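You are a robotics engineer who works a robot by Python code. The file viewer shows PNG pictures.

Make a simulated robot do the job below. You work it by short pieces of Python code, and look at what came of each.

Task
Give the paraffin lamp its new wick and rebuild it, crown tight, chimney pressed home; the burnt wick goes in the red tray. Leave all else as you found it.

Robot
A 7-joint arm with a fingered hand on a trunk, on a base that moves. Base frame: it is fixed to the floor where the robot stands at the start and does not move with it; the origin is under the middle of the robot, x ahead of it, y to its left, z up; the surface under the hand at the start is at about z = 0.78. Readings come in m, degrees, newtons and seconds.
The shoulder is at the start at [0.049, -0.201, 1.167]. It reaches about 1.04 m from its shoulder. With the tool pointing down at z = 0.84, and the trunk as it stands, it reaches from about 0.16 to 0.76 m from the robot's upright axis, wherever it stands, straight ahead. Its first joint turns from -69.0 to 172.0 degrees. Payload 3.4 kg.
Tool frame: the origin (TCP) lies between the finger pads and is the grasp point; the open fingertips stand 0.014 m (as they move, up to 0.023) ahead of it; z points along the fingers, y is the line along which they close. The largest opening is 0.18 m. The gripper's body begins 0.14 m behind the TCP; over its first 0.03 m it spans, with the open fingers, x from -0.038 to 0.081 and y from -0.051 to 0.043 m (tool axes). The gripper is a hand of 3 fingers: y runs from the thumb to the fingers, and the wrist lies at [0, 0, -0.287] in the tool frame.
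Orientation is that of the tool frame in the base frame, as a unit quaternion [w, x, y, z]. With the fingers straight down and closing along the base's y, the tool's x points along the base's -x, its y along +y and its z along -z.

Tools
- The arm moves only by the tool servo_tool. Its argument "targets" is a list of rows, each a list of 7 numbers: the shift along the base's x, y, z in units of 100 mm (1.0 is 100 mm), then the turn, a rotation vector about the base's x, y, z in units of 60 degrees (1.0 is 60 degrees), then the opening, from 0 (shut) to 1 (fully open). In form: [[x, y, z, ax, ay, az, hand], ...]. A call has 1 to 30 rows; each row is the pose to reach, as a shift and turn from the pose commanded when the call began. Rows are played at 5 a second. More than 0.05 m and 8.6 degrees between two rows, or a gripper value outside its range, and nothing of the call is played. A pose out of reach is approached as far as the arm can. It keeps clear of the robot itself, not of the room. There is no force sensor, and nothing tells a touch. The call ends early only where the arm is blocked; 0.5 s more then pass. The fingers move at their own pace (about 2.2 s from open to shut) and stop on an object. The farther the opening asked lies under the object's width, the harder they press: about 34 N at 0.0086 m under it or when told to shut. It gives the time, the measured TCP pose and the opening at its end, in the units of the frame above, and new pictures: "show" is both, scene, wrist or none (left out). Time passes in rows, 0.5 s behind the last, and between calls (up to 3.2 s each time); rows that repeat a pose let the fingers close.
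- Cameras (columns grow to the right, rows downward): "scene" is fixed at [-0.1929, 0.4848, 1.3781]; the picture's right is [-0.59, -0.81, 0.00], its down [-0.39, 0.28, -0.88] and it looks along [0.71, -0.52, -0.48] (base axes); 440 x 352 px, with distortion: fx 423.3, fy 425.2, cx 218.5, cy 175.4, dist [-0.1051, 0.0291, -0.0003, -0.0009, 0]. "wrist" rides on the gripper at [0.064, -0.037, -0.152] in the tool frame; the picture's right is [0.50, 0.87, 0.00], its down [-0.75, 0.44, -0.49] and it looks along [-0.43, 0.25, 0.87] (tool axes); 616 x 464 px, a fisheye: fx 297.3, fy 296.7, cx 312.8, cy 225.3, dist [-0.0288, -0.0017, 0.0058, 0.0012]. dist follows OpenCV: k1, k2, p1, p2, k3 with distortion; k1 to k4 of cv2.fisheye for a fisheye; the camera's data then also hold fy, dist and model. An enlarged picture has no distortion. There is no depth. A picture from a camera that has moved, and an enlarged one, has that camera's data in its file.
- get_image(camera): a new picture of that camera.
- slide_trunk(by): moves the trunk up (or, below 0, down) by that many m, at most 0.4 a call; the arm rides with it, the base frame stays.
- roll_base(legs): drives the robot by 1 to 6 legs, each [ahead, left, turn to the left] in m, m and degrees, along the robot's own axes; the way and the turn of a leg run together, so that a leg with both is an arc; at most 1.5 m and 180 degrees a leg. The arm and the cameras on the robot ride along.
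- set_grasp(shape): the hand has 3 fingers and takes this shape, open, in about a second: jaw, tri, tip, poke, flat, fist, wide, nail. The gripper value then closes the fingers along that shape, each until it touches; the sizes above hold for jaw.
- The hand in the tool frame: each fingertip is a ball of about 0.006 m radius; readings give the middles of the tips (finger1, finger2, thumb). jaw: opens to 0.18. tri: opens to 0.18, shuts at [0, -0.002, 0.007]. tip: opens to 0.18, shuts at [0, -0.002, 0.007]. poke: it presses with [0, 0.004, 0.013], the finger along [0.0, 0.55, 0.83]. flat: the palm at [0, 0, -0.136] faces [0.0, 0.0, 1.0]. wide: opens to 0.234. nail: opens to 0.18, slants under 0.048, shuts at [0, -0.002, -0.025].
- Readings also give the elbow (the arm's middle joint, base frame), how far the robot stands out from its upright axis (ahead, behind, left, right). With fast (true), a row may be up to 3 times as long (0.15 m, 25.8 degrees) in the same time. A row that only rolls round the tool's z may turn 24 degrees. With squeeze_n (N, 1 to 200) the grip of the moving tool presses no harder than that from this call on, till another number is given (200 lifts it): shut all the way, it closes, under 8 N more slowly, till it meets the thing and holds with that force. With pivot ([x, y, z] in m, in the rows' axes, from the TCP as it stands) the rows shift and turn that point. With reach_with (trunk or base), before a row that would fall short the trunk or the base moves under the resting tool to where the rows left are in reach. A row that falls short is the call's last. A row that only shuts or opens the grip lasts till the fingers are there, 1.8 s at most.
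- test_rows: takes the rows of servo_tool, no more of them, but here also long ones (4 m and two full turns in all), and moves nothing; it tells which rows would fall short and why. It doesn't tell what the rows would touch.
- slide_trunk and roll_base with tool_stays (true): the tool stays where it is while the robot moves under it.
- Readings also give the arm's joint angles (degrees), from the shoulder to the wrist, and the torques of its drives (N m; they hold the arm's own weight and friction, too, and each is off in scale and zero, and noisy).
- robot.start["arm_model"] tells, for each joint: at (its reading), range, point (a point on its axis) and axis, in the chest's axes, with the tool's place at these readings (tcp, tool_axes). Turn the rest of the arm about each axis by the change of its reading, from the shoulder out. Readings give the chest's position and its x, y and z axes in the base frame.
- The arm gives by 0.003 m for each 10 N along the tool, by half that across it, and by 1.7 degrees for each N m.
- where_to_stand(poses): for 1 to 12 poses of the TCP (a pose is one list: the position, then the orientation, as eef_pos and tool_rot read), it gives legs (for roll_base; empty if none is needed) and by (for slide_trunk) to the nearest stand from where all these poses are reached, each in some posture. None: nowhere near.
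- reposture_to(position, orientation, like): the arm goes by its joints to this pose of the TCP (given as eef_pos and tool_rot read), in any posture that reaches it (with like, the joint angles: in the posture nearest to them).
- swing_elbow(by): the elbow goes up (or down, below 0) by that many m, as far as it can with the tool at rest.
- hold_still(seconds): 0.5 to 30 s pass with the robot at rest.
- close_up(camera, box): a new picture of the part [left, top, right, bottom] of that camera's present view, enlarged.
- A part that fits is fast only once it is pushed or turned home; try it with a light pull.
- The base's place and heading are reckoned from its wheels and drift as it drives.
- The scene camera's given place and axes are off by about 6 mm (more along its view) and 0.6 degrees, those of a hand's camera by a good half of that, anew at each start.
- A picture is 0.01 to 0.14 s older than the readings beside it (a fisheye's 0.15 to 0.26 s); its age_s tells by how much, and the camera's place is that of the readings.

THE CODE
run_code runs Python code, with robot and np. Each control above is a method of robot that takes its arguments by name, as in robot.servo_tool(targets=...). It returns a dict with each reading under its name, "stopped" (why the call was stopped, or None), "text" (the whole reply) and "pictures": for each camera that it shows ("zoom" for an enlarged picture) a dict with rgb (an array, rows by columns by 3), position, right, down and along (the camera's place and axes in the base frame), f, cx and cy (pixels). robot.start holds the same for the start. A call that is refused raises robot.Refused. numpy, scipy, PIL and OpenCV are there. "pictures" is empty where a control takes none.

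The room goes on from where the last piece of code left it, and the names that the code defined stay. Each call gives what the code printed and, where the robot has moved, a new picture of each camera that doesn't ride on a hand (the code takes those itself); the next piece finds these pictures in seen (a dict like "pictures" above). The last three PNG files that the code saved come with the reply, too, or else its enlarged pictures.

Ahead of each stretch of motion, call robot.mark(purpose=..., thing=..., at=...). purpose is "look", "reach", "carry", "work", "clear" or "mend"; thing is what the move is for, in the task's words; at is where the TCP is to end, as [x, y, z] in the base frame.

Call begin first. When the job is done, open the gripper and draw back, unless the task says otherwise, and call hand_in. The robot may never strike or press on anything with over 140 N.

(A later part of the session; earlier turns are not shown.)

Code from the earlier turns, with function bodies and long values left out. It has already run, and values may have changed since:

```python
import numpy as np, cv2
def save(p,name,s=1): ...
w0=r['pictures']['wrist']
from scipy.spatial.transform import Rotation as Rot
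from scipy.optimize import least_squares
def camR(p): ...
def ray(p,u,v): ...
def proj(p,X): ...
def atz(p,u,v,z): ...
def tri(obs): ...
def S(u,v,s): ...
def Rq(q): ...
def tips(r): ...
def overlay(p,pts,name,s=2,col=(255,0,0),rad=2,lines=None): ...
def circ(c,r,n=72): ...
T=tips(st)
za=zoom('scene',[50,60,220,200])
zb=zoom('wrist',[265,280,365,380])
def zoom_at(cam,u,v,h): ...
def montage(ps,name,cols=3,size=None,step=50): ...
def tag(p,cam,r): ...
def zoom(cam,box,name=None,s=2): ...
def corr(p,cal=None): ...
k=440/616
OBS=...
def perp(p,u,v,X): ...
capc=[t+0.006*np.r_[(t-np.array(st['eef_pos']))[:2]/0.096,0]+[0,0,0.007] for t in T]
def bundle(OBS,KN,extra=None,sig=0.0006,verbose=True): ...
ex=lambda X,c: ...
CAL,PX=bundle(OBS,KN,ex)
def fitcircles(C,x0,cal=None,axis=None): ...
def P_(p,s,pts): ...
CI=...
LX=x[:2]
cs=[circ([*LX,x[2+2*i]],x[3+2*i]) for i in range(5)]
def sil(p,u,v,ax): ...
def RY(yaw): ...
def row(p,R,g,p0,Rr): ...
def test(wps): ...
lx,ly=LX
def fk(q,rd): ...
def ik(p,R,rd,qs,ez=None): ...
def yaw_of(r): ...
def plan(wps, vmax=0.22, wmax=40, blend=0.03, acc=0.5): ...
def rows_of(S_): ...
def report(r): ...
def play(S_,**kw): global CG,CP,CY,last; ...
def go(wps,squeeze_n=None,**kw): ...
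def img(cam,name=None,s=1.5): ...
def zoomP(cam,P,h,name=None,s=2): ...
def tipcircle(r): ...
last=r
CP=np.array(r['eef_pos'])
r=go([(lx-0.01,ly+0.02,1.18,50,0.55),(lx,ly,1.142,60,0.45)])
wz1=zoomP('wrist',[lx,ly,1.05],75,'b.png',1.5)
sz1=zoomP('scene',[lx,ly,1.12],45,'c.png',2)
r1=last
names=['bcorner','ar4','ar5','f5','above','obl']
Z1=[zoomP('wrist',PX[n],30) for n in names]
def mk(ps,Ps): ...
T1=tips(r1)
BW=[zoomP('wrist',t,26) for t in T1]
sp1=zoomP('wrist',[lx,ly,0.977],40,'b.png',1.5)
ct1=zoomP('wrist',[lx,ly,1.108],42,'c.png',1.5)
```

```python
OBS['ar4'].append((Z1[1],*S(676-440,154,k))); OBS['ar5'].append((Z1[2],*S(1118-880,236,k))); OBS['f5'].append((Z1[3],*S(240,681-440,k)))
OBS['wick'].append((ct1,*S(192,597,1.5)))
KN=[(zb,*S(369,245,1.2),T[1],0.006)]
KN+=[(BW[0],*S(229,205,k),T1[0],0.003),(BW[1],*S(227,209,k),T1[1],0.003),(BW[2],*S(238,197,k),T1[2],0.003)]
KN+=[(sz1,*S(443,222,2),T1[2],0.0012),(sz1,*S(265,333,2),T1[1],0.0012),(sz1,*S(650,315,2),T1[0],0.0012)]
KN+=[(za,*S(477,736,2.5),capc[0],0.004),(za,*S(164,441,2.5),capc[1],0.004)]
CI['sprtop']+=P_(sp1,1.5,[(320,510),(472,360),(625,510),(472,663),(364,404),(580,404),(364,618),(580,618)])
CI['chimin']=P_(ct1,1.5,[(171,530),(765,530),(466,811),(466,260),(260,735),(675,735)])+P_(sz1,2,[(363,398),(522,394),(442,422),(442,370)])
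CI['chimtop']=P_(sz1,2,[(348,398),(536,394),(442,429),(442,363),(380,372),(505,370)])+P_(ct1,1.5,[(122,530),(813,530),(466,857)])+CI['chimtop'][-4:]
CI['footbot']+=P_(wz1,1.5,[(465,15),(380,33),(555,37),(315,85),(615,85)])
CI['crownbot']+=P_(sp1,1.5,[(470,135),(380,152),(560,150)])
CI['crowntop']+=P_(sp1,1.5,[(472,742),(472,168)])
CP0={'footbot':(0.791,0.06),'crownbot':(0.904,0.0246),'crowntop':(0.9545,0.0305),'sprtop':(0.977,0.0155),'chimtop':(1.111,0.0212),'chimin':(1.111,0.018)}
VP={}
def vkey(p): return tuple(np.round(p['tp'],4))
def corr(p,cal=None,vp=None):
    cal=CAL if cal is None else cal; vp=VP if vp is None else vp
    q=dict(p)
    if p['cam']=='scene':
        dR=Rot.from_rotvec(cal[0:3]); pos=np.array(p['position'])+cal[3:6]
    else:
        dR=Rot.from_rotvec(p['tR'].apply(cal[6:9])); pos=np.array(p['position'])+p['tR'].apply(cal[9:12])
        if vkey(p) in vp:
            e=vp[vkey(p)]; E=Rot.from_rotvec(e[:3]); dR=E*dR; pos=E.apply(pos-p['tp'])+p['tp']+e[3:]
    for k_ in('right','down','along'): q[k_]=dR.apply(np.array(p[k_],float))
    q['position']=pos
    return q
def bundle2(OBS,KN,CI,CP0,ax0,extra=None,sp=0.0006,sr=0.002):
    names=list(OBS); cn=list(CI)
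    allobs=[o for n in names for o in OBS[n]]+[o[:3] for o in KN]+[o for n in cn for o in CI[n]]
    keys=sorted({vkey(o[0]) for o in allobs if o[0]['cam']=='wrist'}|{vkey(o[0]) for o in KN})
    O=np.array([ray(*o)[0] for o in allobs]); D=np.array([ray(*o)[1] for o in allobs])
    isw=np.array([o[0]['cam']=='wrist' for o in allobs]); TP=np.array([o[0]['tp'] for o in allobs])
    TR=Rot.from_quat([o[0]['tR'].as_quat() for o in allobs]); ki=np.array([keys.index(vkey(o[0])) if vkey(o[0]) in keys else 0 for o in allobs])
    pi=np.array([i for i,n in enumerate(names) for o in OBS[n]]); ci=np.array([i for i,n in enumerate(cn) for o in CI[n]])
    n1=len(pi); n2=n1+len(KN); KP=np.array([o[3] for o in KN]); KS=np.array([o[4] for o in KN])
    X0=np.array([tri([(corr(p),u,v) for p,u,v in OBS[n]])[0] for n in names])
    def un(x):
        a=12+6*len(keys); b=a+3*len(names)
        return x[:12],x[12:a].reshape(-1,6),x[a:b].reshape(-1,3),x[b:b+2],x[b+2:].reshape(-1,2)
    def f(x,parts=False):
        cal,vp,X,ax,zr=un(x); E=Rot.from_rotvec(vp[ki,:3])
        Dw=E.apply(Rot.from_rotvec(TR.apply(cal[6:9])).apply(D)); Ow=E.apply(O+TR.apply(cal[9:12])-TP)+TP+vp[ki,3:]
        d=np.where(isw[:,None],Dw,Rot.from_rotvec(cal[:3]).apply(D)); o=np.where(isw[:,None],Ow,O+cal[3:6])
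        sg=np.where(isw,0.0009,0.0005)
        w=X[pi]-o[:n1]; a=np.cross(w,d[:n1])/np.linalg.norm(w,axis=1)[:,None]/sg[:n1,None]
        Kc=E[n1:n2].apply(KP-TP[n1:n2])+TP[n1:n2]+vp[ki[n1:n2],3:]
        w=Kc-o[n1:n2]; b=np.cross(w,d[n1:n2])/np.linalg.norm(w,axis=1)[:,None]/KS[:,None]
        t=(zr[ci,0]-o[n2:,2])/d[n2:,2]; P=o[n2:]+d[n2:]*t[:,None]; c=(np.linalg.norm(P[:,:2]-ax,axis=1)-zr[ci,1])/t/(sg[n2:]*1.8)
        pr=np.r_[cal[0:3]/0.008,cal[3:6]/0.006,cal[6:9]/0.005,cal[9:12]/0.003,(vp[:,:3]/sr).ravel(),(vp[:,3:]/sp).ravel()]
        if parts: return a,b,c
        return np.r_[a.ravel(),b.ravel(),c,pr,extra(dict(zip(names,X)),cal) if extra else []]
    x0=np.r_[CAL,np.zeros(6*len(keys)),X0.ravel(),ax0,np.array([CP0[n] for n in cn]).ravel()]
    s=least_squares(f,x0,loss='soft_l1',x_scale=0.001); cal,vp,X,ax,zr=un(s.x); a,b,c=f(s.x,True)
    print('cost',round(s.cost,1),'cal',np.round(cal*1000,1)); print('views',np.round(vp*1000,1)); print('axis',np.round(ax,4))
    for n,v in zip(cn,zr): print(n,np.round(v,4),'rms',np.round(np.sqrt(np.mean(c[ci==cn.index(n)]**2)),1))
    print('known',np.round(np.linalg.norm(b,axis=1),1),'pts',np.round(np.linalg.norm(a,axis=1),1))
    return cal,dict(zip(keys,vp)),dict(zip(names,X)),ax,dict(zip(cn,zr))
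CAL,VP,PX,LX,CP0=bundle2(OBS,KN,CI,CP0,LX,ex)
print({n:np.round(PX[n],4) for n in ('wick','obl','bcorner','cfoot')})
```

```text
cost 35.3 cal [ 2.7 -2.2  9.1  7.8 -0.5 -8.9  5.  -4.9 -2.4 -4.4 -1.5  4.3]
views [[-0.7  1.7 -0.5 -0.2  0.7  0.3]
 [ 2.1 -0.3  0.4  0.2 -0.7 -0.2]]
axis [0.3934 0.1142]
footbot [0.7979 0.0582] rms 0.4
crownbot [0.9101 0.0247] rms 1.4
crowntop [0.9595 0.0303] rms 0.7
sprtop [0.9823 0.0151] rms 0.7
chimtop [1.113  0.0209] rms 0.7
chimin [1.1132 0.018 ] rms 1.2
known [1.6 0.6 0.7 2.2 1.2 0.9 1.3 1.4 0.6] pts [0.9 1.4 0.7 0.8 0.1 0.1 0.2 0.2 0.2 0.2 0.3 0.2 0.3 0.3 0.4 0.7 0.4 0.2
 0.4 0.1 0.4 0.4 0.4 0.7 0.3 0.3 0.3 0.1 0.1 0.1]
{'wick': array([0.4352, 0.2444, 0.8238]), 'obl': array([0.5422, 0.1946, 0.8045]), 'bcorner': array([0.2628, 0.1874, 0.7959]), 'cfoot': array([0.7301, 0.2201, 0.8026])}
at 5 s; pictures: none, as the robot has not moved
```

```python
lx,ly=0.3932,0.1132
r=go([(lx,ly,1.125,60,0.42,0.1),(lx,ly,1.088,60,0.30,0.08)])
r=play([[lx,ly,1.088,60,0.0]],squeeze_n=25)
print(r['fingertips'],tipcircle(r))
sz2=zoomP('scene',[lx,ly,1.0],75,'a.png',2)
Lf2=zoom('scene',[165,215,241,281]); Lc2=zoom('scene',[165,160,240,235],'b.png')
wz2=zoomP('wrist',[lx,ly,1.06],85,'c.png',1.3)
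```

```text
t 6.3 stop None pos [0.3907, 0.114, 1.0894] cmd [0.3932 0.1132 1.088 ] 60.0 rot [-0.12  0.   60.  ] w 0.0539
 q [104.5, 11.7, -80.4, 117.8, 106.5, -95.0, -42.1] tau [20.64, 0.11, 9.04, -2.42, -0.48, -0.1, 0.36] elbow [0.4004, -0.249, 1.3361] chest [0.0137, -0.0028, 1.2491]
t 7.9 stop None pos [0.3897, 0.1137, 1.0884] cmd [0.3932 0.1132 1.088 ] 60.0 rot [-0.12  0.   60.  ] w 0.0377
 q [104.5, 11.8, -80.3, 117.9, 106.6, -95.1, -42.2] tau [20.82, 0.95, 8.87, -2.72, -0.47, -0.18, 0.27] elbow [0.402, -0.2494, 1.3374] chest [0.0136, -0.0028, 1.2491]
[[0.0201, 0.012, 0.0071], [-0.0207, 0.0127, 0.0066], [0.0004, -0.0234, 0.0057]] (array([-0.00050698,  0.00028623,  0.00646667]), np.float64(0.023703585329112594), array([0.38971206, 0.11427097, 1.08193234]))
at 8 s; pictures: scene, a.png, b.png, c.png
```

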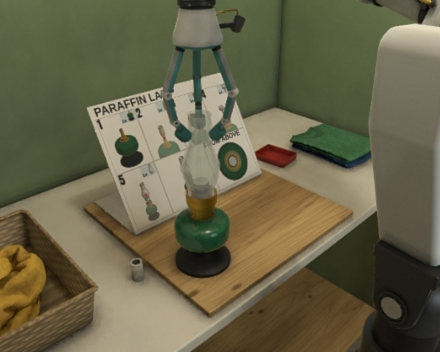

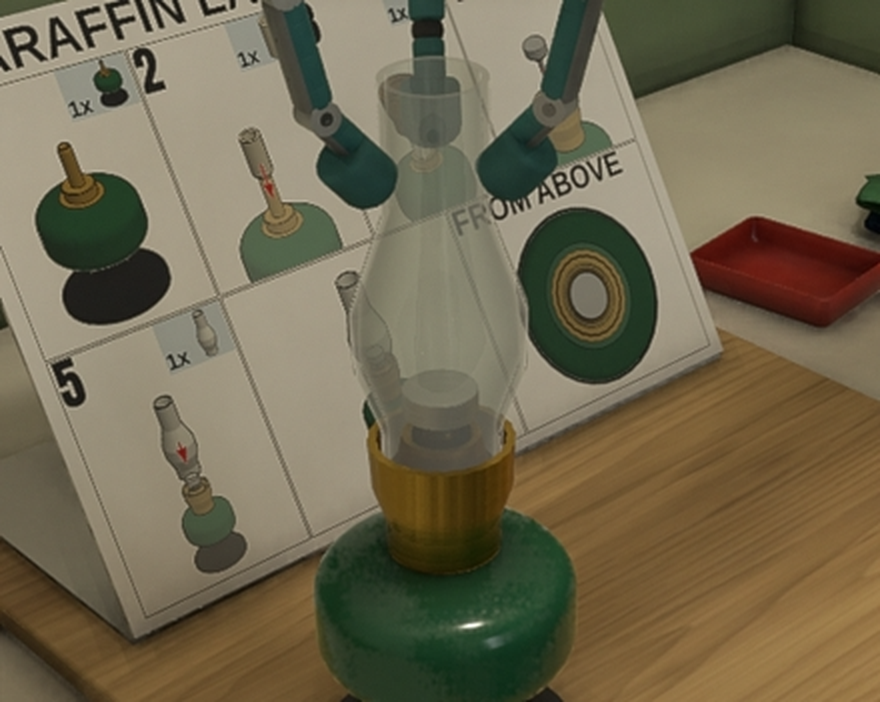

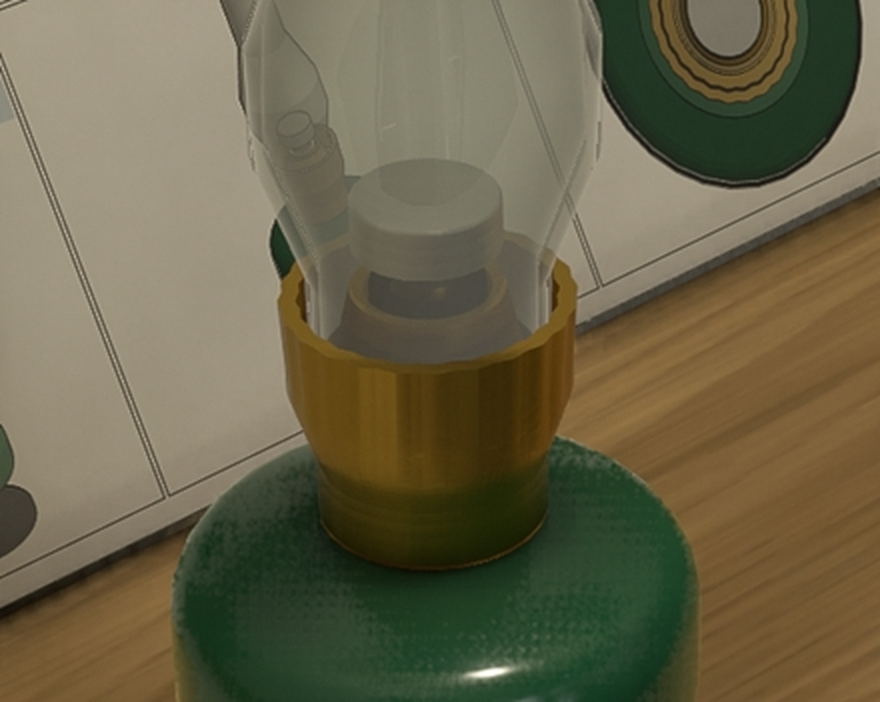

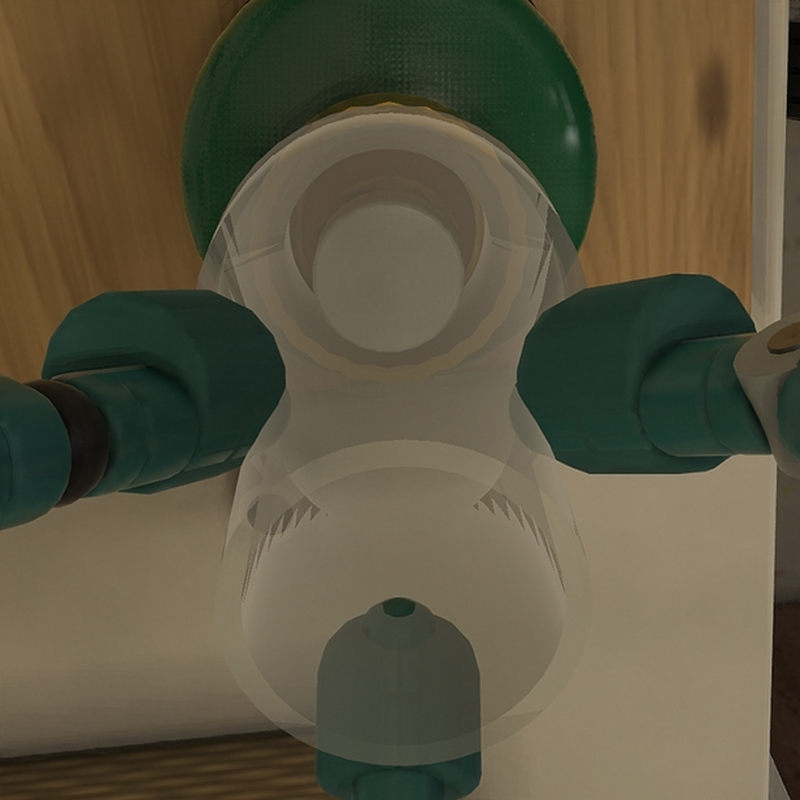

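```python
robot.mark(purpose='work',thing='chimney',at=[lx,ly,1.102])
r=go([(lx,ly,1.102,60,0,0.018)])
print(r['fingertips'],tipcircle(r))
Lf3=zoom('scene',[165,215,241,281],'a.png'); Lc3=zoom('scene',[165,160,240,235],'b.png')
sz3=zoomP('scene',[lx,ly,1.0],75,'c.png',2)
```

```text
t 9.2 stop None pos [0.3921, 0.1137, 1.1025] cmd [0.3932 0.1132 1.102 ] 60.0 rot [-0.12  0.   60.  ] w 0.0377
 q [105.5, 11.8, -79.1, 117.0, 108.0, -96.1, -42.5] tau [21.93, 0.99, 9.64, -2.95, -0.46, -0.26, 0.34] elbow [0.4012, -0.246, 1.3449] chest [0.0137, -0.0028, 1.2491]
[[0.0187, 0.0134, 0.0057], [-0.0213, 0.0126, 0.007], [0.0004, -0.0234, 0.0057]] (array([-0.00104538,  0.0002689 ,  0.00613333]), np.float64(0.0237129882407179), array([0.39239593, 0.11472916, 1.09636517]))
at 9 s; pictures: scene, a.png, b.png, c.png
```

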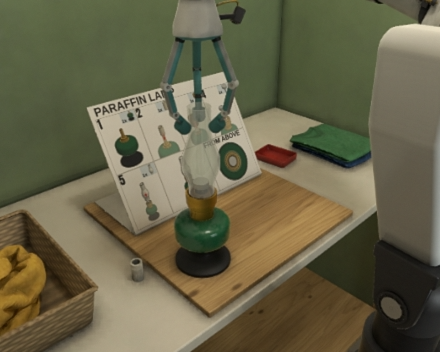

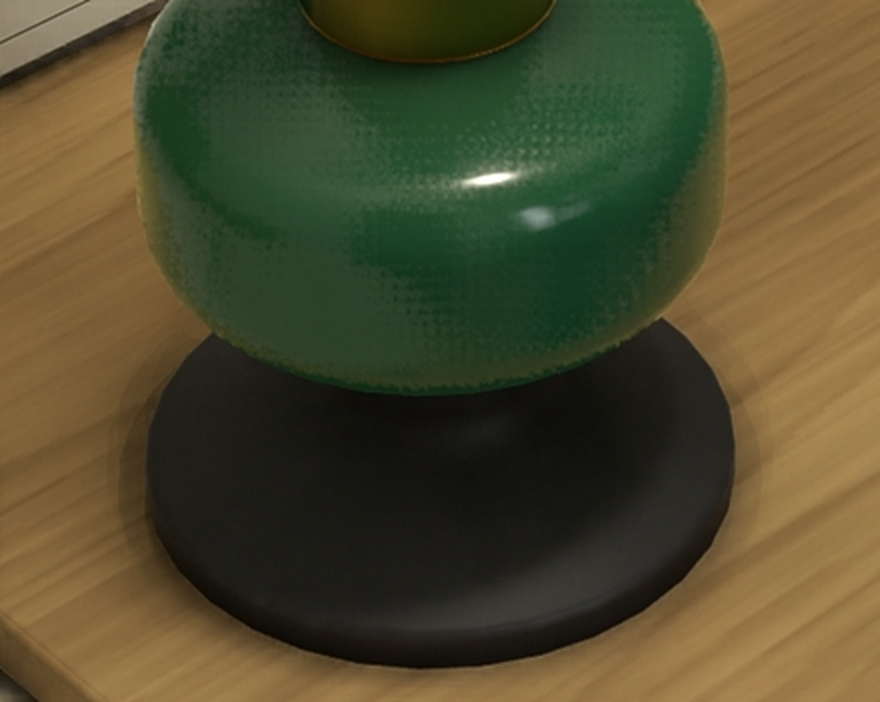

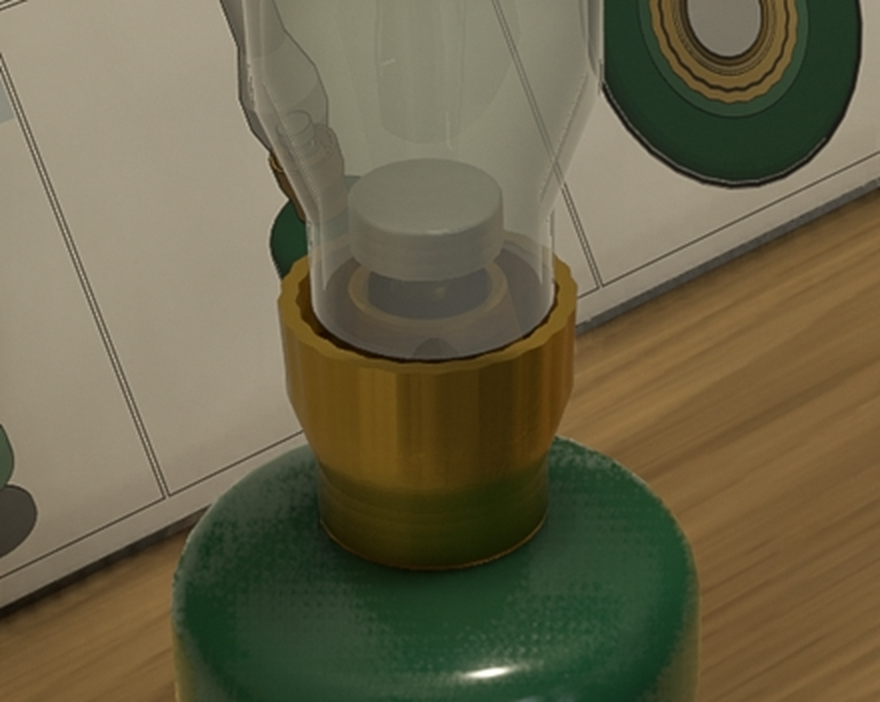

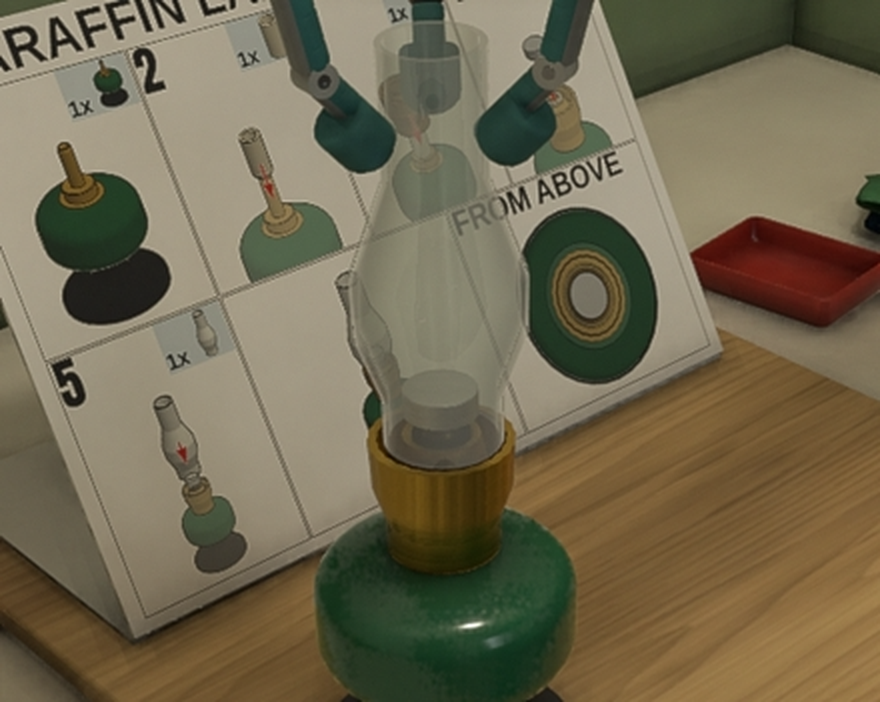

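```python
CH=np.array([0.41,-0.21])
robot.mark(purpose='carry',thing='chimney',at=[*CH,0.94])
r=go([(lx,ly,1.165,60,0,0.1),(0.40,-0.03,1.15,60,0),(*CH,1.03,60,0),(*CH,0.948,60,0,0.12)],blend=0.03)
print(r['fingertips'],tipcircle(r))
sc=zoomP('scene',[*CH,0.81],30,'a.png',2)
wc=zoomP('wrist',[*CH,0.84],60,'b.png',1.5)
Lc4=zoom('scene',[165,160,240,235],'c.png')
```

```text
t 12.8 stop None pos [0.4079, -0.2086, 0.9479] cmd [ 0.41  -0.21   0.948] 60.0 rot [-0.12  0.   60.  ] w 0.0372
 q [87.8, 62.9, -87.7, 140.7, 87.6, -91.0, -72.2] tau [15.31, 0.12, 8.13, 0.07, -0.62, -0.03, 0.37] elbow [0.2316, -0.5292, 1.2363] chest [0.0118, -0.0045, 1.2501]
[[0.0195, 0.0123, 0.0054], [-0.0213, 0.0126, 0.007], [0.0004, -0.0234, 0.0057]] (array([-0.00098932,  0.00030269,  0.00603333]), np.float64(0.023743370701128426), array([ 0.40813853, -0.20760233,  0.94186517]))
at 13 s; pictures: scene, a.png, b.png, c.png
```

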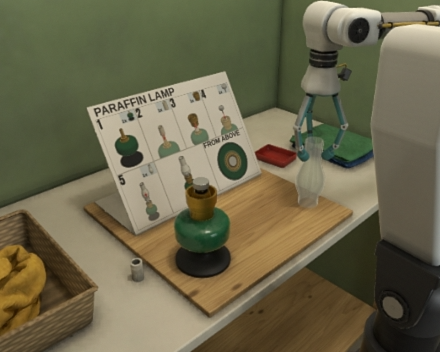

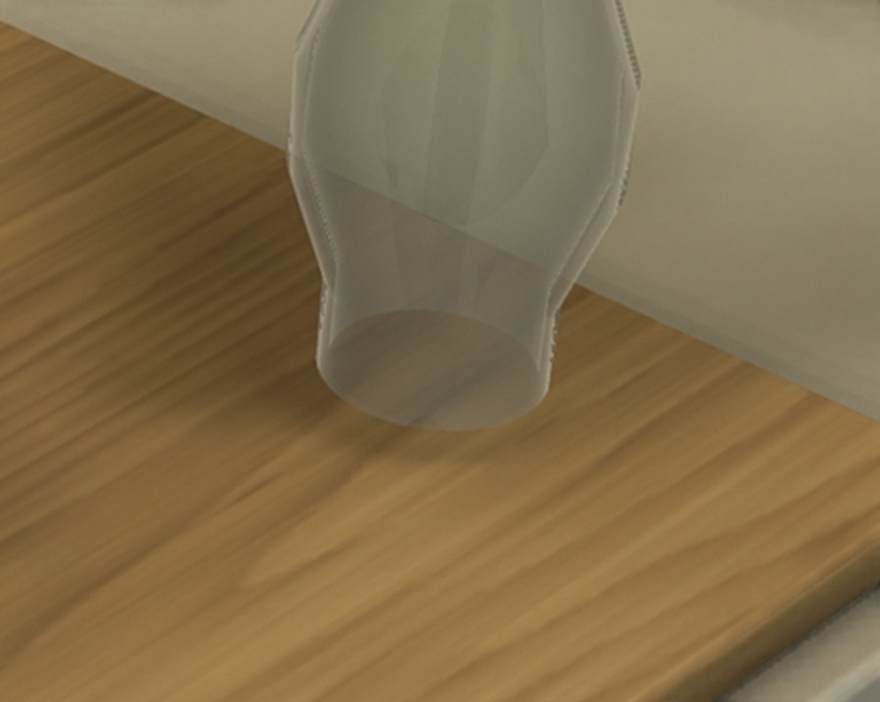

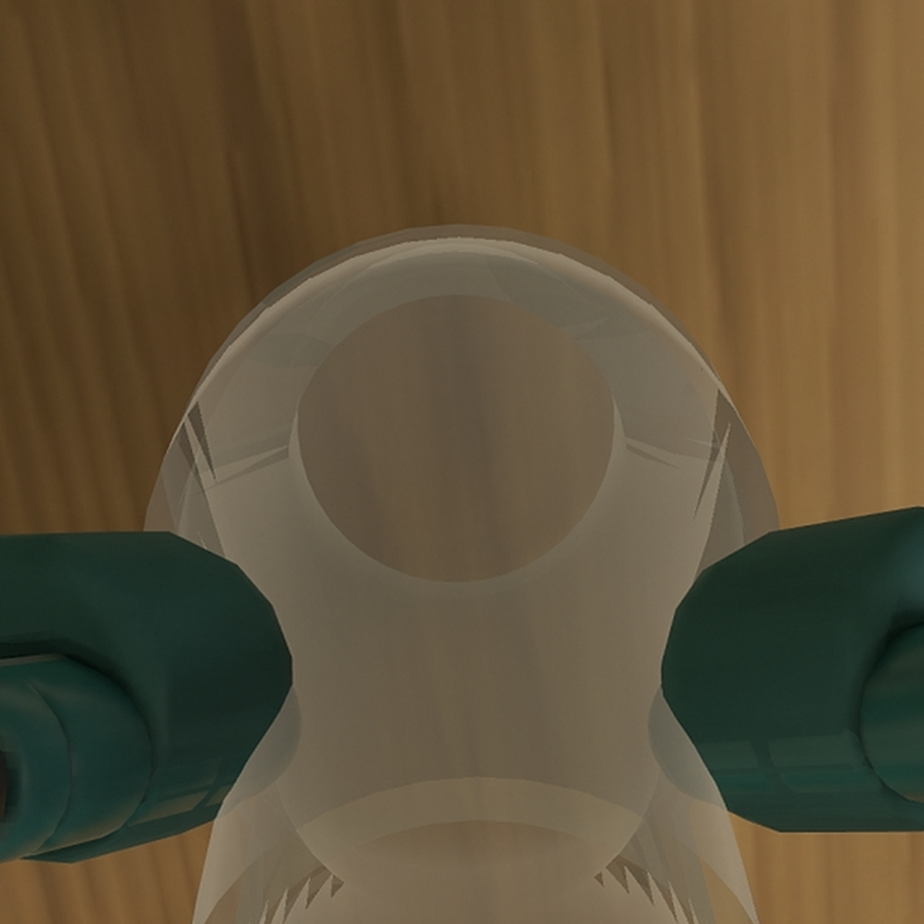

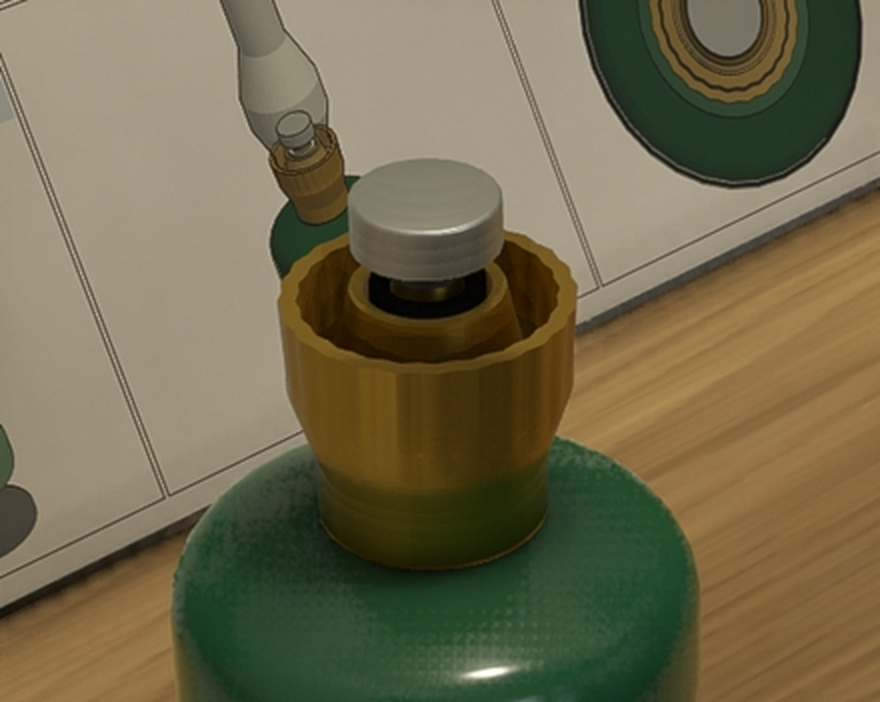

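```python
print(tri([(corr(sc),*S(433,371,2)),(corr(wc),*S(456,438,1.5))]))
r_ch=last
pts=P_(sc,2,[(317,360),(345,402),(400,426),(455,432),(520,418),(549,385)])
x=fitcircles({'b':pts+P_(sc,2,[(420,310),(365,320)])[:0]},[0.409,-0.209,0.805,0.025],axis=np.array([0.4085,-0.2085]))
# board edge on the right, seen in both cameras at the start
wf=img('wrist','a.png')
ZB=zoomP('wrist',PX['obr'],30); ZB2=zoomP('wrist',PX['above'],30); ZB3=zoomP('wrist',PX['f5'],30)
montage(mk([ZB,ZB2,ZB3],[[PX['obr'],PX['fbr']],PX['above'],PX['f5']]),'b.png',size=440)
```

```text
(array([ 0.41007131, -0.20938821,  0.80573514]), [np.float64(0.0003408249734919459), np.float64(0.00034082497349198824)])
axis [ 0.4085 -0.2085] rms 0.30547607747556293
b [0.807  0.0242]
b.png tile 440 440
at 13 s; pictures: a.png, b.png
```

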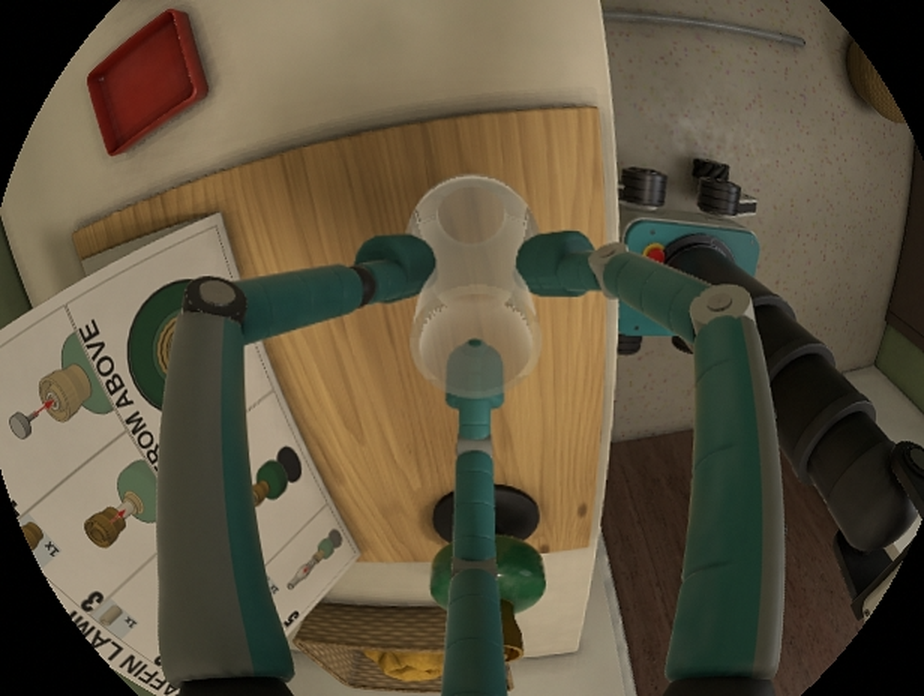

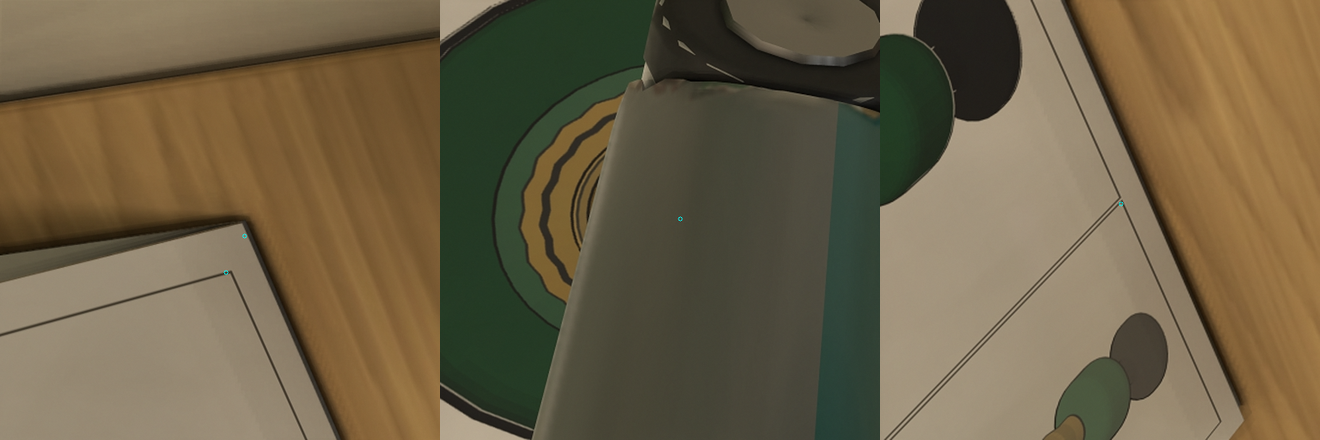

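```python
r=go([(*CH,0.9385,60,0,0.025)])
sc2=zoomP('scene',[*CH,0.81],30,'a.png',2)
print(r['fingertips'])
```

```text
t 13.7 stop None pos [0.4085, -0.209, 0.9396] cmd [ 0.41   -0.21    0.9385] 60.0 rot [-0.12  0.   60.  ] w 0.0375
 q [86.7, 62.8, -88.3, 140.5, 86.0, -90.3, -72.4] tau [13.94, 0.36, 7.24, 0.09, -0.38, -0.01, 0.32] elbow [0.234, -0.5285, 1.2341] chest [0.0117, -0.0043, 1.2502]
[[0.0189, 0.0113, 0.0057], [-0.0213, 0.0126, 0.007], [0.0004, -0.0234, 0.0057]]
at 14 s; pictures: scene, a.png
```

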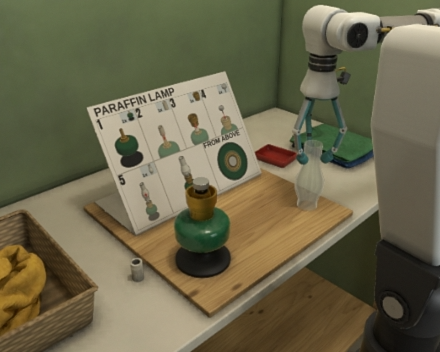

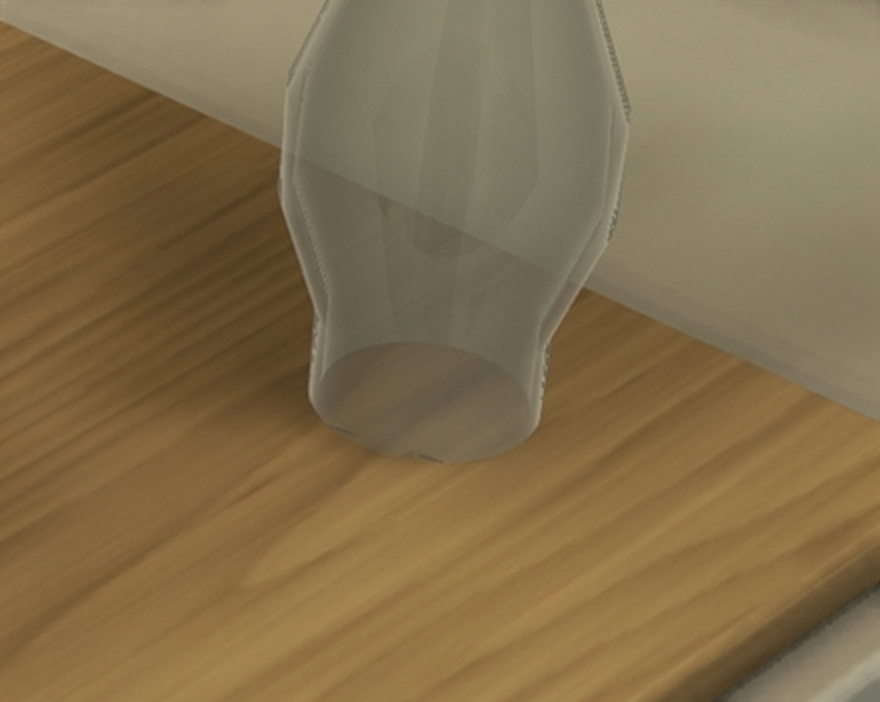

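```python
robot.mark(purpose='clear',thing='chimney',at=[*CH,1.02])
r=play([[*CH,0.9385,60,0.24],[*CH,0.9385,60,0.36]])
robot.mark(purpose='reach',thing='flame spreader',at=[lx,ly,0.985])
r=go([(*CH,1.035,60,0.38,0.15),(lx,ly,1.04,60,0.30),(lx,ly,1.012,60,0.28,0.1)],blend=0.03)
r2=last
sp2=zoomP('wrist',[lx,ly,0.975],70,'a.png',1.5)
ss2=zoomP('scene',[lx,ly,0.985],36,'b.png',2)
print(r['fingertips'])
```

```text
t 15.1 stop None pos [0.4082, -0.2102, 0.9386] cmd [ 0.41   -0.21    0.9385] 60.0 rot [-0.12  0.   60.  ] w 0.0648
 q [86.6, 62.8, -88.4, 140.5, 85.9, -90.3, -72.4] tau [15.78, 0.17, 7.99, -0.09, -0.48, -0.15, 0.34] elbow [0.2357, -0.5298, 1.2272] chest [0.0118, -0.0043, 1.2501]
t 18.2 stop None pos [0.3907, 0.1132, 1.0133] cmd [0.3932 0.1132 1.012 ] 60.0 rot [-0.24  0.12 60.  ] w 0.0507
 q [97.4, 12.1, -85.3, 121.1, 97.5, -92.6, -40.6] tau [20.75, 0.23, 9.12, -1.22, -0.55, -0.06, 0.38] elbow [0.4121, -0.2492, 1.2843] chest [0.0148, -0.0024, 1.2467]
[[0.0279, 0.0166, 0.0066], [-0.0264, 0.0152, 0.0072], [0.0001, -0.0317, 0.0077]]
at 18 s; pictures: scene, a.png, b.png
```

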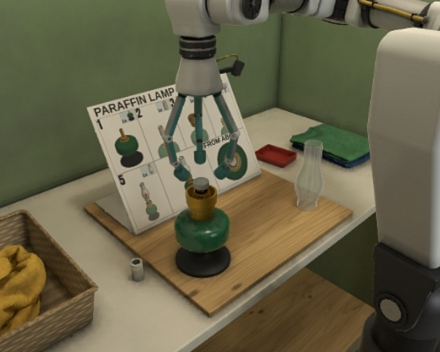

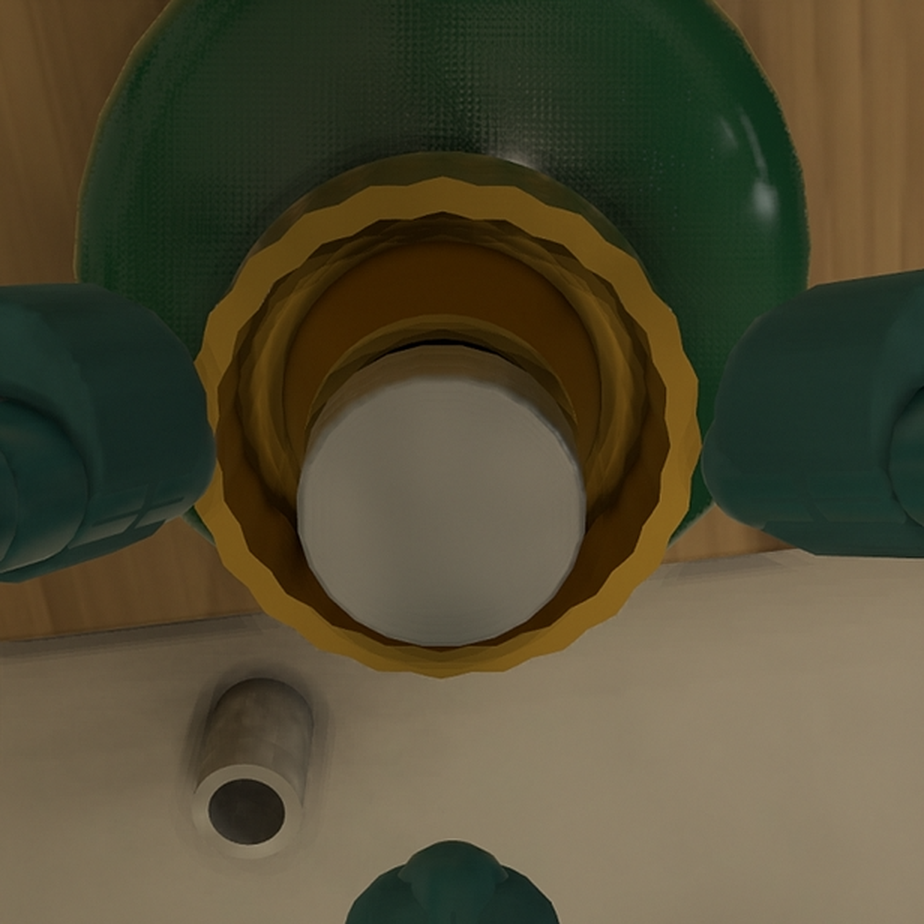

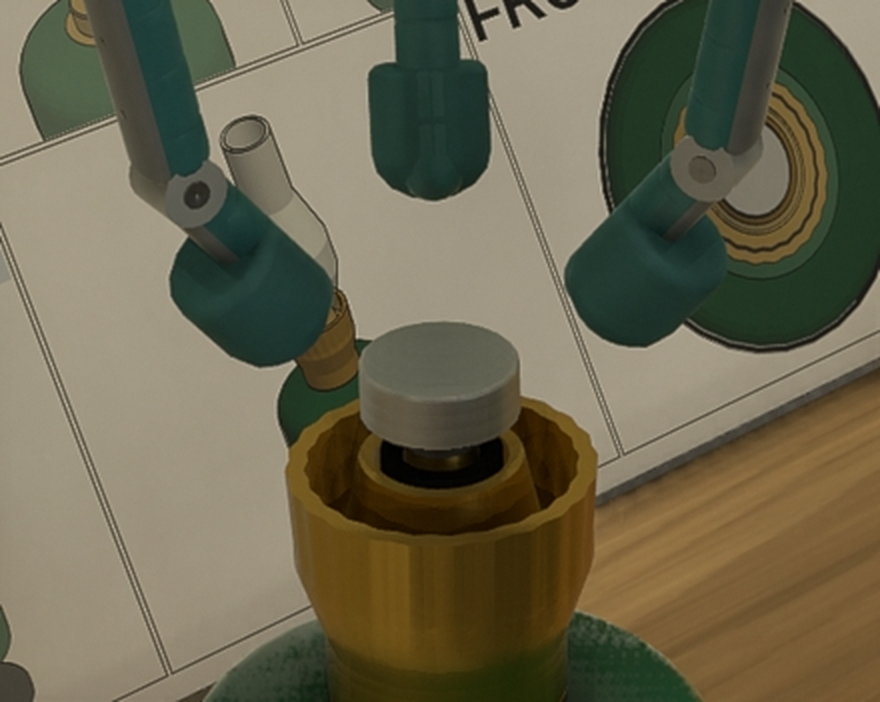

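```python
T2=tips(r2)
OBS['wick'].append((sp2,*S(246,811,1.5)))
OBS['fbr'].append((ZB,*S(232,272,k))); OBS['f5'].append((ZB3,*S(1123-880,204,k)))
KN+=[(ss2,*S(433,168,2),T2[2],0.0015),(ss2,*S(301,291,2),T2[1],0.0015),(ss2,*S(598,277,2),T2[0],0.0015)]
KN+=[(sp2,*S(453,893,1.5),T2[1],0.004),(sp2,*S(762,460,1.5),T2[0],0.004),(sp2,*S(155,455,1.5),T2[2],0.004)]
CI['sprtop']=P_(ss2,2,[(360,365),(440,322),(519,362),(442,404),(384,334),(497,333)])+CI['sprtop'][6:]+P_(sp2,1.5,[(298,510),(586,510),(442,646),(442,376),(340,607),(544,607)])
CI['crowntop']+=P_(sp2,1.5,[(442,177),(442,679),(700,425),(240,262),(642,262),(262,606),(622,606)])
CAL,VP,PX,LX,CP0=bundle2(OBS,KN,CI,CP0,LX,ex,sp=0.0008)
def truetcp(p): return p['tp']+VP[vkey(p)][3:]
print('tcp',truetcp(sp2),'cmd',CP,'wick',PX['wick'])
print('tcp1',truetcp(sp1),'cmd 0.3927 0.1101 1.142', 'tcp ch',truetcp(ZB))
```

```text
cost 53.2 cal [ 2.8 -1.4  6.9  6.7  1.6 -8.8  5.  -3.4 -0.2 -3.8 -0.6  5. ]
views [[-0.8  1.1 -0.8 -0.   0.4  0.4]
 [-0.1  1.2  0.4 -1.1  0.3  0.5]
 [ 3.1 -1.2  0.2  0.4 -0.6 -0.9]
 [-0.6 -0.1 -0.1  0.2 -0.2 -0.1]]
axis [0.3928 0.1139]
footbot [0.7957 0.0583] rms 0.4
crownbot [0.9084 0.0248] rms 1.3
crowntop [0.9578 0.0303] rms 0.7
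sprtop [0.9808 0.0152] rms 0.5
chimtop [1.1119 0.0209] rms 0.6
chimin [1.1118 0.018 ] rms 1.2
known [0.9 1.1 2.5 4.7 1.9 1.7 1.3 1.2 0.1 1.2 1.4 0.9 2.7 4.8 2.1] pts [1.  1.4 0.6 0.7 0.2 0.1 0.2 0.2 0.2 0.4 0.1 0.3 0.2 0.3 0.3 0.4 1.  0.4
 0.3 0.3 0.4 0.1 0.4 0.4 0.5 0.7 0.1 0.3 0.3 0.2 0.1 0.2 0.2]
tcp [0.38964398 0.11354852 1.01375514] cmd [0.3932 0.1132 1.012 ] wick [0.43511766 0.24437752 0.82154039]
tcp1 [0.39354478 0.11085649 1.14288628] cmd 0.3927 0.1101 1.142 tcp ch [ 0.4081023  -0.20882975  0.94783575]
at 18 s; pictures: none, as the robot has not moved
```

```python
def bundle2(OBS,KN,CI,CP0,ax0,extra=None,sp=0.0008,sr=0.0015,TOUCH=[]):
    names=list(OBS); cn=list(CI)
    allobs=[o for n in names for o in OBS[n]]+[o[:3] for o in KN]+[o for n in cn for o in CI[n]]
    keys=sorted({vkey(o[0]) for o in allobs if o[0]['cam']=='wrist'}|{vkey(o[0]) for o in KN})
    O=np.array([ray(*o)[0] for o in allobs]); D=np.array([ray(*o)[1] for o in allobs])
    isw=np.array([o[0]['cam']=='wrist' for o in allobs]); TP=np.array([o[0]['tp'] for o in allobs])
    TR=Rot.from_quat([o[0]['tR'].as_quat() for o in allobs]); ki=np.array([keys.index(vkey(o[0])) if vkey(o[0]) in keys else 0 for o in allobs])
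    pi=np.array([i for i,n in enumerate(names) for o in OBS[n]]); ci=np.array([i for i,n in enumerate(cn) for o in CI[n]])
    n1=len(pi); n2=n1+len(KN); KP=np.array([o[3] for o in KN]); KS=np.array([o[4] for o in KN])
    rad=(KP-TP[n1:n2])*[1,1,0]; rad/=np.linalg.norm(rad,axis=1)[:,None]
    X0=np.array([tri([(corr(p),u,v) for p,u,v in OBS[n]])[0] for n in names])
    def un(x):
        a=14+6*len(keys); b=a+3*len(names)
        return x[:14],x[14:a].reshape(-1,6),x[a:b].reshape(-1,3),x[b:b+2],x[b+2:].reshape(-1,2)
    def f(x,parts=False):
        cal,vp,X,ax,zr=un(x); E=Rot.from_rotvec(vp[ki,:3])
        Dw=E.apply(Rot.from_rotvec(TR.apply(cal[6:9])).apply(D)); Ow=E.apply(O+TR.apply(cal[9:12])-TP)+TP+vp[ki,3:]
        d=np.where(isw[:,None],Dw,Rot.from_rotvec(cal[:3]).apply(D)); o=np.where(isw[:,None],Ow,O+cal[3:6])
        sg=np.where(isw,0.0009,0.0005)
        w=X[pi]-o[:n1]; a=np.cross(w,d[:n1])/np.linalg.norm(w,axis=1)[:,None]/sg[:n1,None]
        Kc=E[n1:n2].apply(KP+rad*cal[12]+[0,0,cal[13]]-TP[n1:n2])+TP[n1:n2]+vp[ki[n1:n2],3:]
        w=Kc-o[n1:n2]; b=np.cross(w,d[n1:n2])/np.linalg.norm(w,axis=1)[:,None]/KS[:,None]
        t=(zr[ci,0]-o[n2:,2])/d[n2:,2]; P=o[n2:]+d[n2:]*t[:,None]; c=(np.linalg.norm(P[:,:2]-ax,axis=1)-zr[ci,1])/t/(sg[n2:]*1.8)
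        pr=np.r_[cal[0:3]/0.008,cal[3:6]/0.006,cal[6:9]/0.005,cal[9:12]/0.003,cal[12:14]/0.002,(vp[:,:3]/sr).ravel(),(vp[:,3:]/sp).ravel()]
        tc=[((p['tp']+p['tR'].apply(cc)+vp[keys.index(vkey(p)),3:])[:2]-ax)/s_ for p,cc,s_ in TOUCH]
        if parts: return a,b,c,tc
        return np.r_[a.ravel(),b.ravel(),c,pr,np.ravel(tc),extra(dict(zip(names,X)),cal) if extra else []]
    x0=np.r_[CAL[:12],0,0,np.zeros(6*len(keys)),X0.ravel(),ax0,np.array([CP0[n] for n in cn]).ravel()]
    s=least_squares(f,x0,loss='soft_l1',x_scale=0.001); cal,vp,X,ax,zr=un(s.x); a,b,c,tc=f(s.x,True)
    print('cost',round(s.cost,1),'cal',np.round(cal*1000,1)); print('views',[(k_,list(np.round(v*1000,1))) for k_,v in zip(keys,vp)] if False else np.round(vp*1000,1)); print('axis',np.round(ax,4))
    for n,v in zip(cn,zr): print(n,np.round(v,4),'rms',np.round(np.sqrt(np.mean(c[ci==cn.index(n)]**2)),1))
    print('known',np.round(np.linalg.norm(b,axis=1),1),'pts max',np.round(np.linalg.norm(a,axis=1).max(),1),'touch',np.round(tc,1).tolist())
    return cal,dict(zip(keys,vp)),dict(zip(names,X)),ax,dict(zip(cn,zr))
CI['sprtop']+=P_(wz2,1.3,[(313,278),(465,278),(389,204),(389,352)])
CI['chimin']+=P_(wz2,1.3,[(243,610),(566,610),(404,467),(404,744)])
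CI['chimtop']+=P_(wz2,1.3,[(218,608),(592,608),(404,439),(404,765)])
TOUCH=[(wz2,np.array([-0.0005,0.0003,0.0065]),0.0005)]
CAL,VP,PX,LX,CP0=bundle2(OBS,KN,CI,CP0,LX,ex,TOUCH=TOUCH)
print('tcp',truetcp(sp2),'cmd',CP,'wick',PX['wick'],'chimney grasp',truetcp(wz2))
```

```text
cost 66.5 cal [ 3.7 -0.   6.1  6.7  2.1 -5.2  2.9 -3.5  0.9 -3.8 -0.5  3.6 -0.1  1.9]
views [[-1.7  1.7 -0.7 -0.3  0.1  1.2]
 [ 1.5  2.   0.   0.9  0.1 -1.2]
 [-0.2  0.5  0.1 -1.3  0.4  0.7]
 [ 1.3 -2.5  0.2  0.2 -0.4 -0.4]
 [-0.4 -0.   0.1  0.1 -0.2 -0.1]]
axis [0.3922 0.1142]
footbot [0.7976 0.0583] rms 0.4
crownbot [0.9105 0.0248] rms 1.2
crowntop [0.9601 0.0303] rms 0.8
sprtop [0.983  0.0151] rms 1.0
chimtop [1.1143 0.0209] rms 0.6
chimin [1.1144 0.0179] rms 1.0
known [0.9 1.7 2.7 5.3 2.1 1.7 1.6 1.5 0.3 1.1 1.4 0.8 2.4 4.3 1.8] pts max 1.7 touch [[-3.3, 0.4]]
tcp [0.3894159  0.11363674 1.01400582] cmd [0.3932 0.1132 1.012 ] wick [0.43460379 0.24465851 0.82365749] chimney grasp [0.39055567 0.11378846 1.08716762]
at 18 s; pictures: none, as the robot has not moved
```

```python
CI['chimin']=CI['chimin'][:-4]; CI['chimtop']=CI['chimtop'][:-4]
for p,u,v,P,s_ in KN:
    if p['cam']=='wrist':
        o,d=ray(corr(p,vp={}),u,v); w=P-o; e=(o+d*(w@d))-P
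        print(np.round(p['tR'].inv().apply(P-p['tp'])*1000,1),np.round(p['tR'].inv().apply(e)*1000,1), round(float(w@d),3))
print(sp2['f'],sp2['cx'],sp2['cy'],sp2['position'],sp2['tR'].inv().apply(sp2['position']-sp2['tp']))
overlay(corr(sp2),T2,'a.png',1.5,lines=[circ([*LX,CP0[n][0]],CP0[n][1]) for n in ('sprtop','crowntop')]+[circ(t,0.006) for t in T2])
overlay(corr(ss2),T2,'b.png',2,lines=[circ([*LX,CP0[n][0]],CP0[n][1]) for n in ('sprtop','crowntop')]+[circ(t,0.006) for t in T2])
```

```text
[-83.5  48.6   7.3] [-1.5  0.9 -1.9] 0.226
[40.7 23.   7.3] [ 0.2  1.2 -0.4] 0.167
[-40.9  22.6   6.5] [ 0.6  1.1 -0.1] 0.194
[ -0.3 -47.7   7.3] [1.2 1.7 0.6] 0.167
[-26.4  15.2   7.2] [-2.  -0.8 -0.9] 0.185
[27.9 16.6  6.6] [-2.6 -1.4 -0.1] 0.167
[  0.1 -31.7   7.7] [-1.6 -0.3 -0.6] 0.167
1207.4 288.4 515.5 [0.3912 0.0404 1.1651] [ 0.06336352 -0.03720507 -0.15147336]
at 18 s; pictures: a.png, b.png
```

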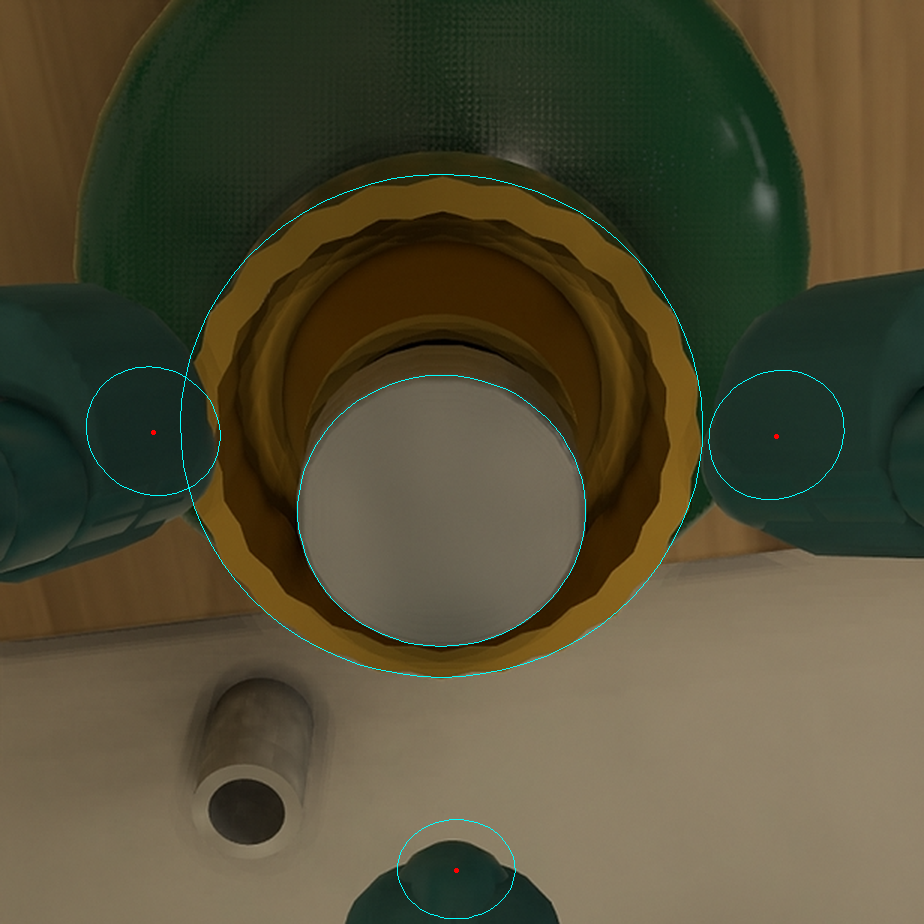

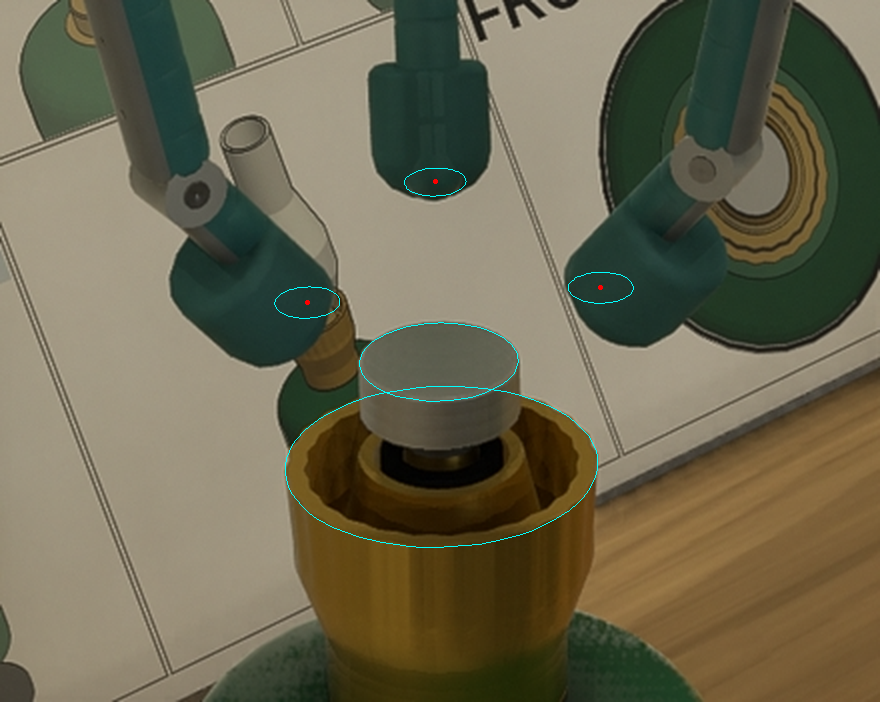

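```python
for n,p in dict(w0=w0,sp1=sp1,wz2=wz2,wc=wc,sp2=sp2).items():
    M=camR(p)@p['tR'].as_matrix()
    print(n,np.round(p['tR'].inv().apply(p['position']-p['tp'])*1000,1),np.round(M,4).tolist())
```

```text
w0 [  62.5  -34.2 -151.2] [[0.5004, 0.8657, -0.0005], [-0.7529, 0.4349, -0.4939], [-0.4273, 0.2475, 0.8696]]
sp1 [  65.1  -35.7 -151.4] [[0.4995, 0.8663, -0.0016], [-0.7556, 0.4348, -0.4901], [-0.4239, 0.2461, 0.8718]]
wz2 [  63.6  -38.6 -152.6] [[0.5007, 0.8656, -0.0011], [-0.7541, 0.4355, -0.4916], [-0.4251, 0.2469, 0.8708]]
wc [  64.2  -36.3 -152.5] [[0.5001, 0.866, -0.0024], [-0.7548, 0.4344, -0.4915], [-0.4246, 0.2475, 0.8708]]
sp2 [  63.4  -37.2 -151.5] [[0.4983, 0.867, -0.0008], [-0.7536, 0.4327, -0.4949], [-0.4288, 0.2471, 0.869]]
at 18 s; pictures: none, as the robot has not moved
```

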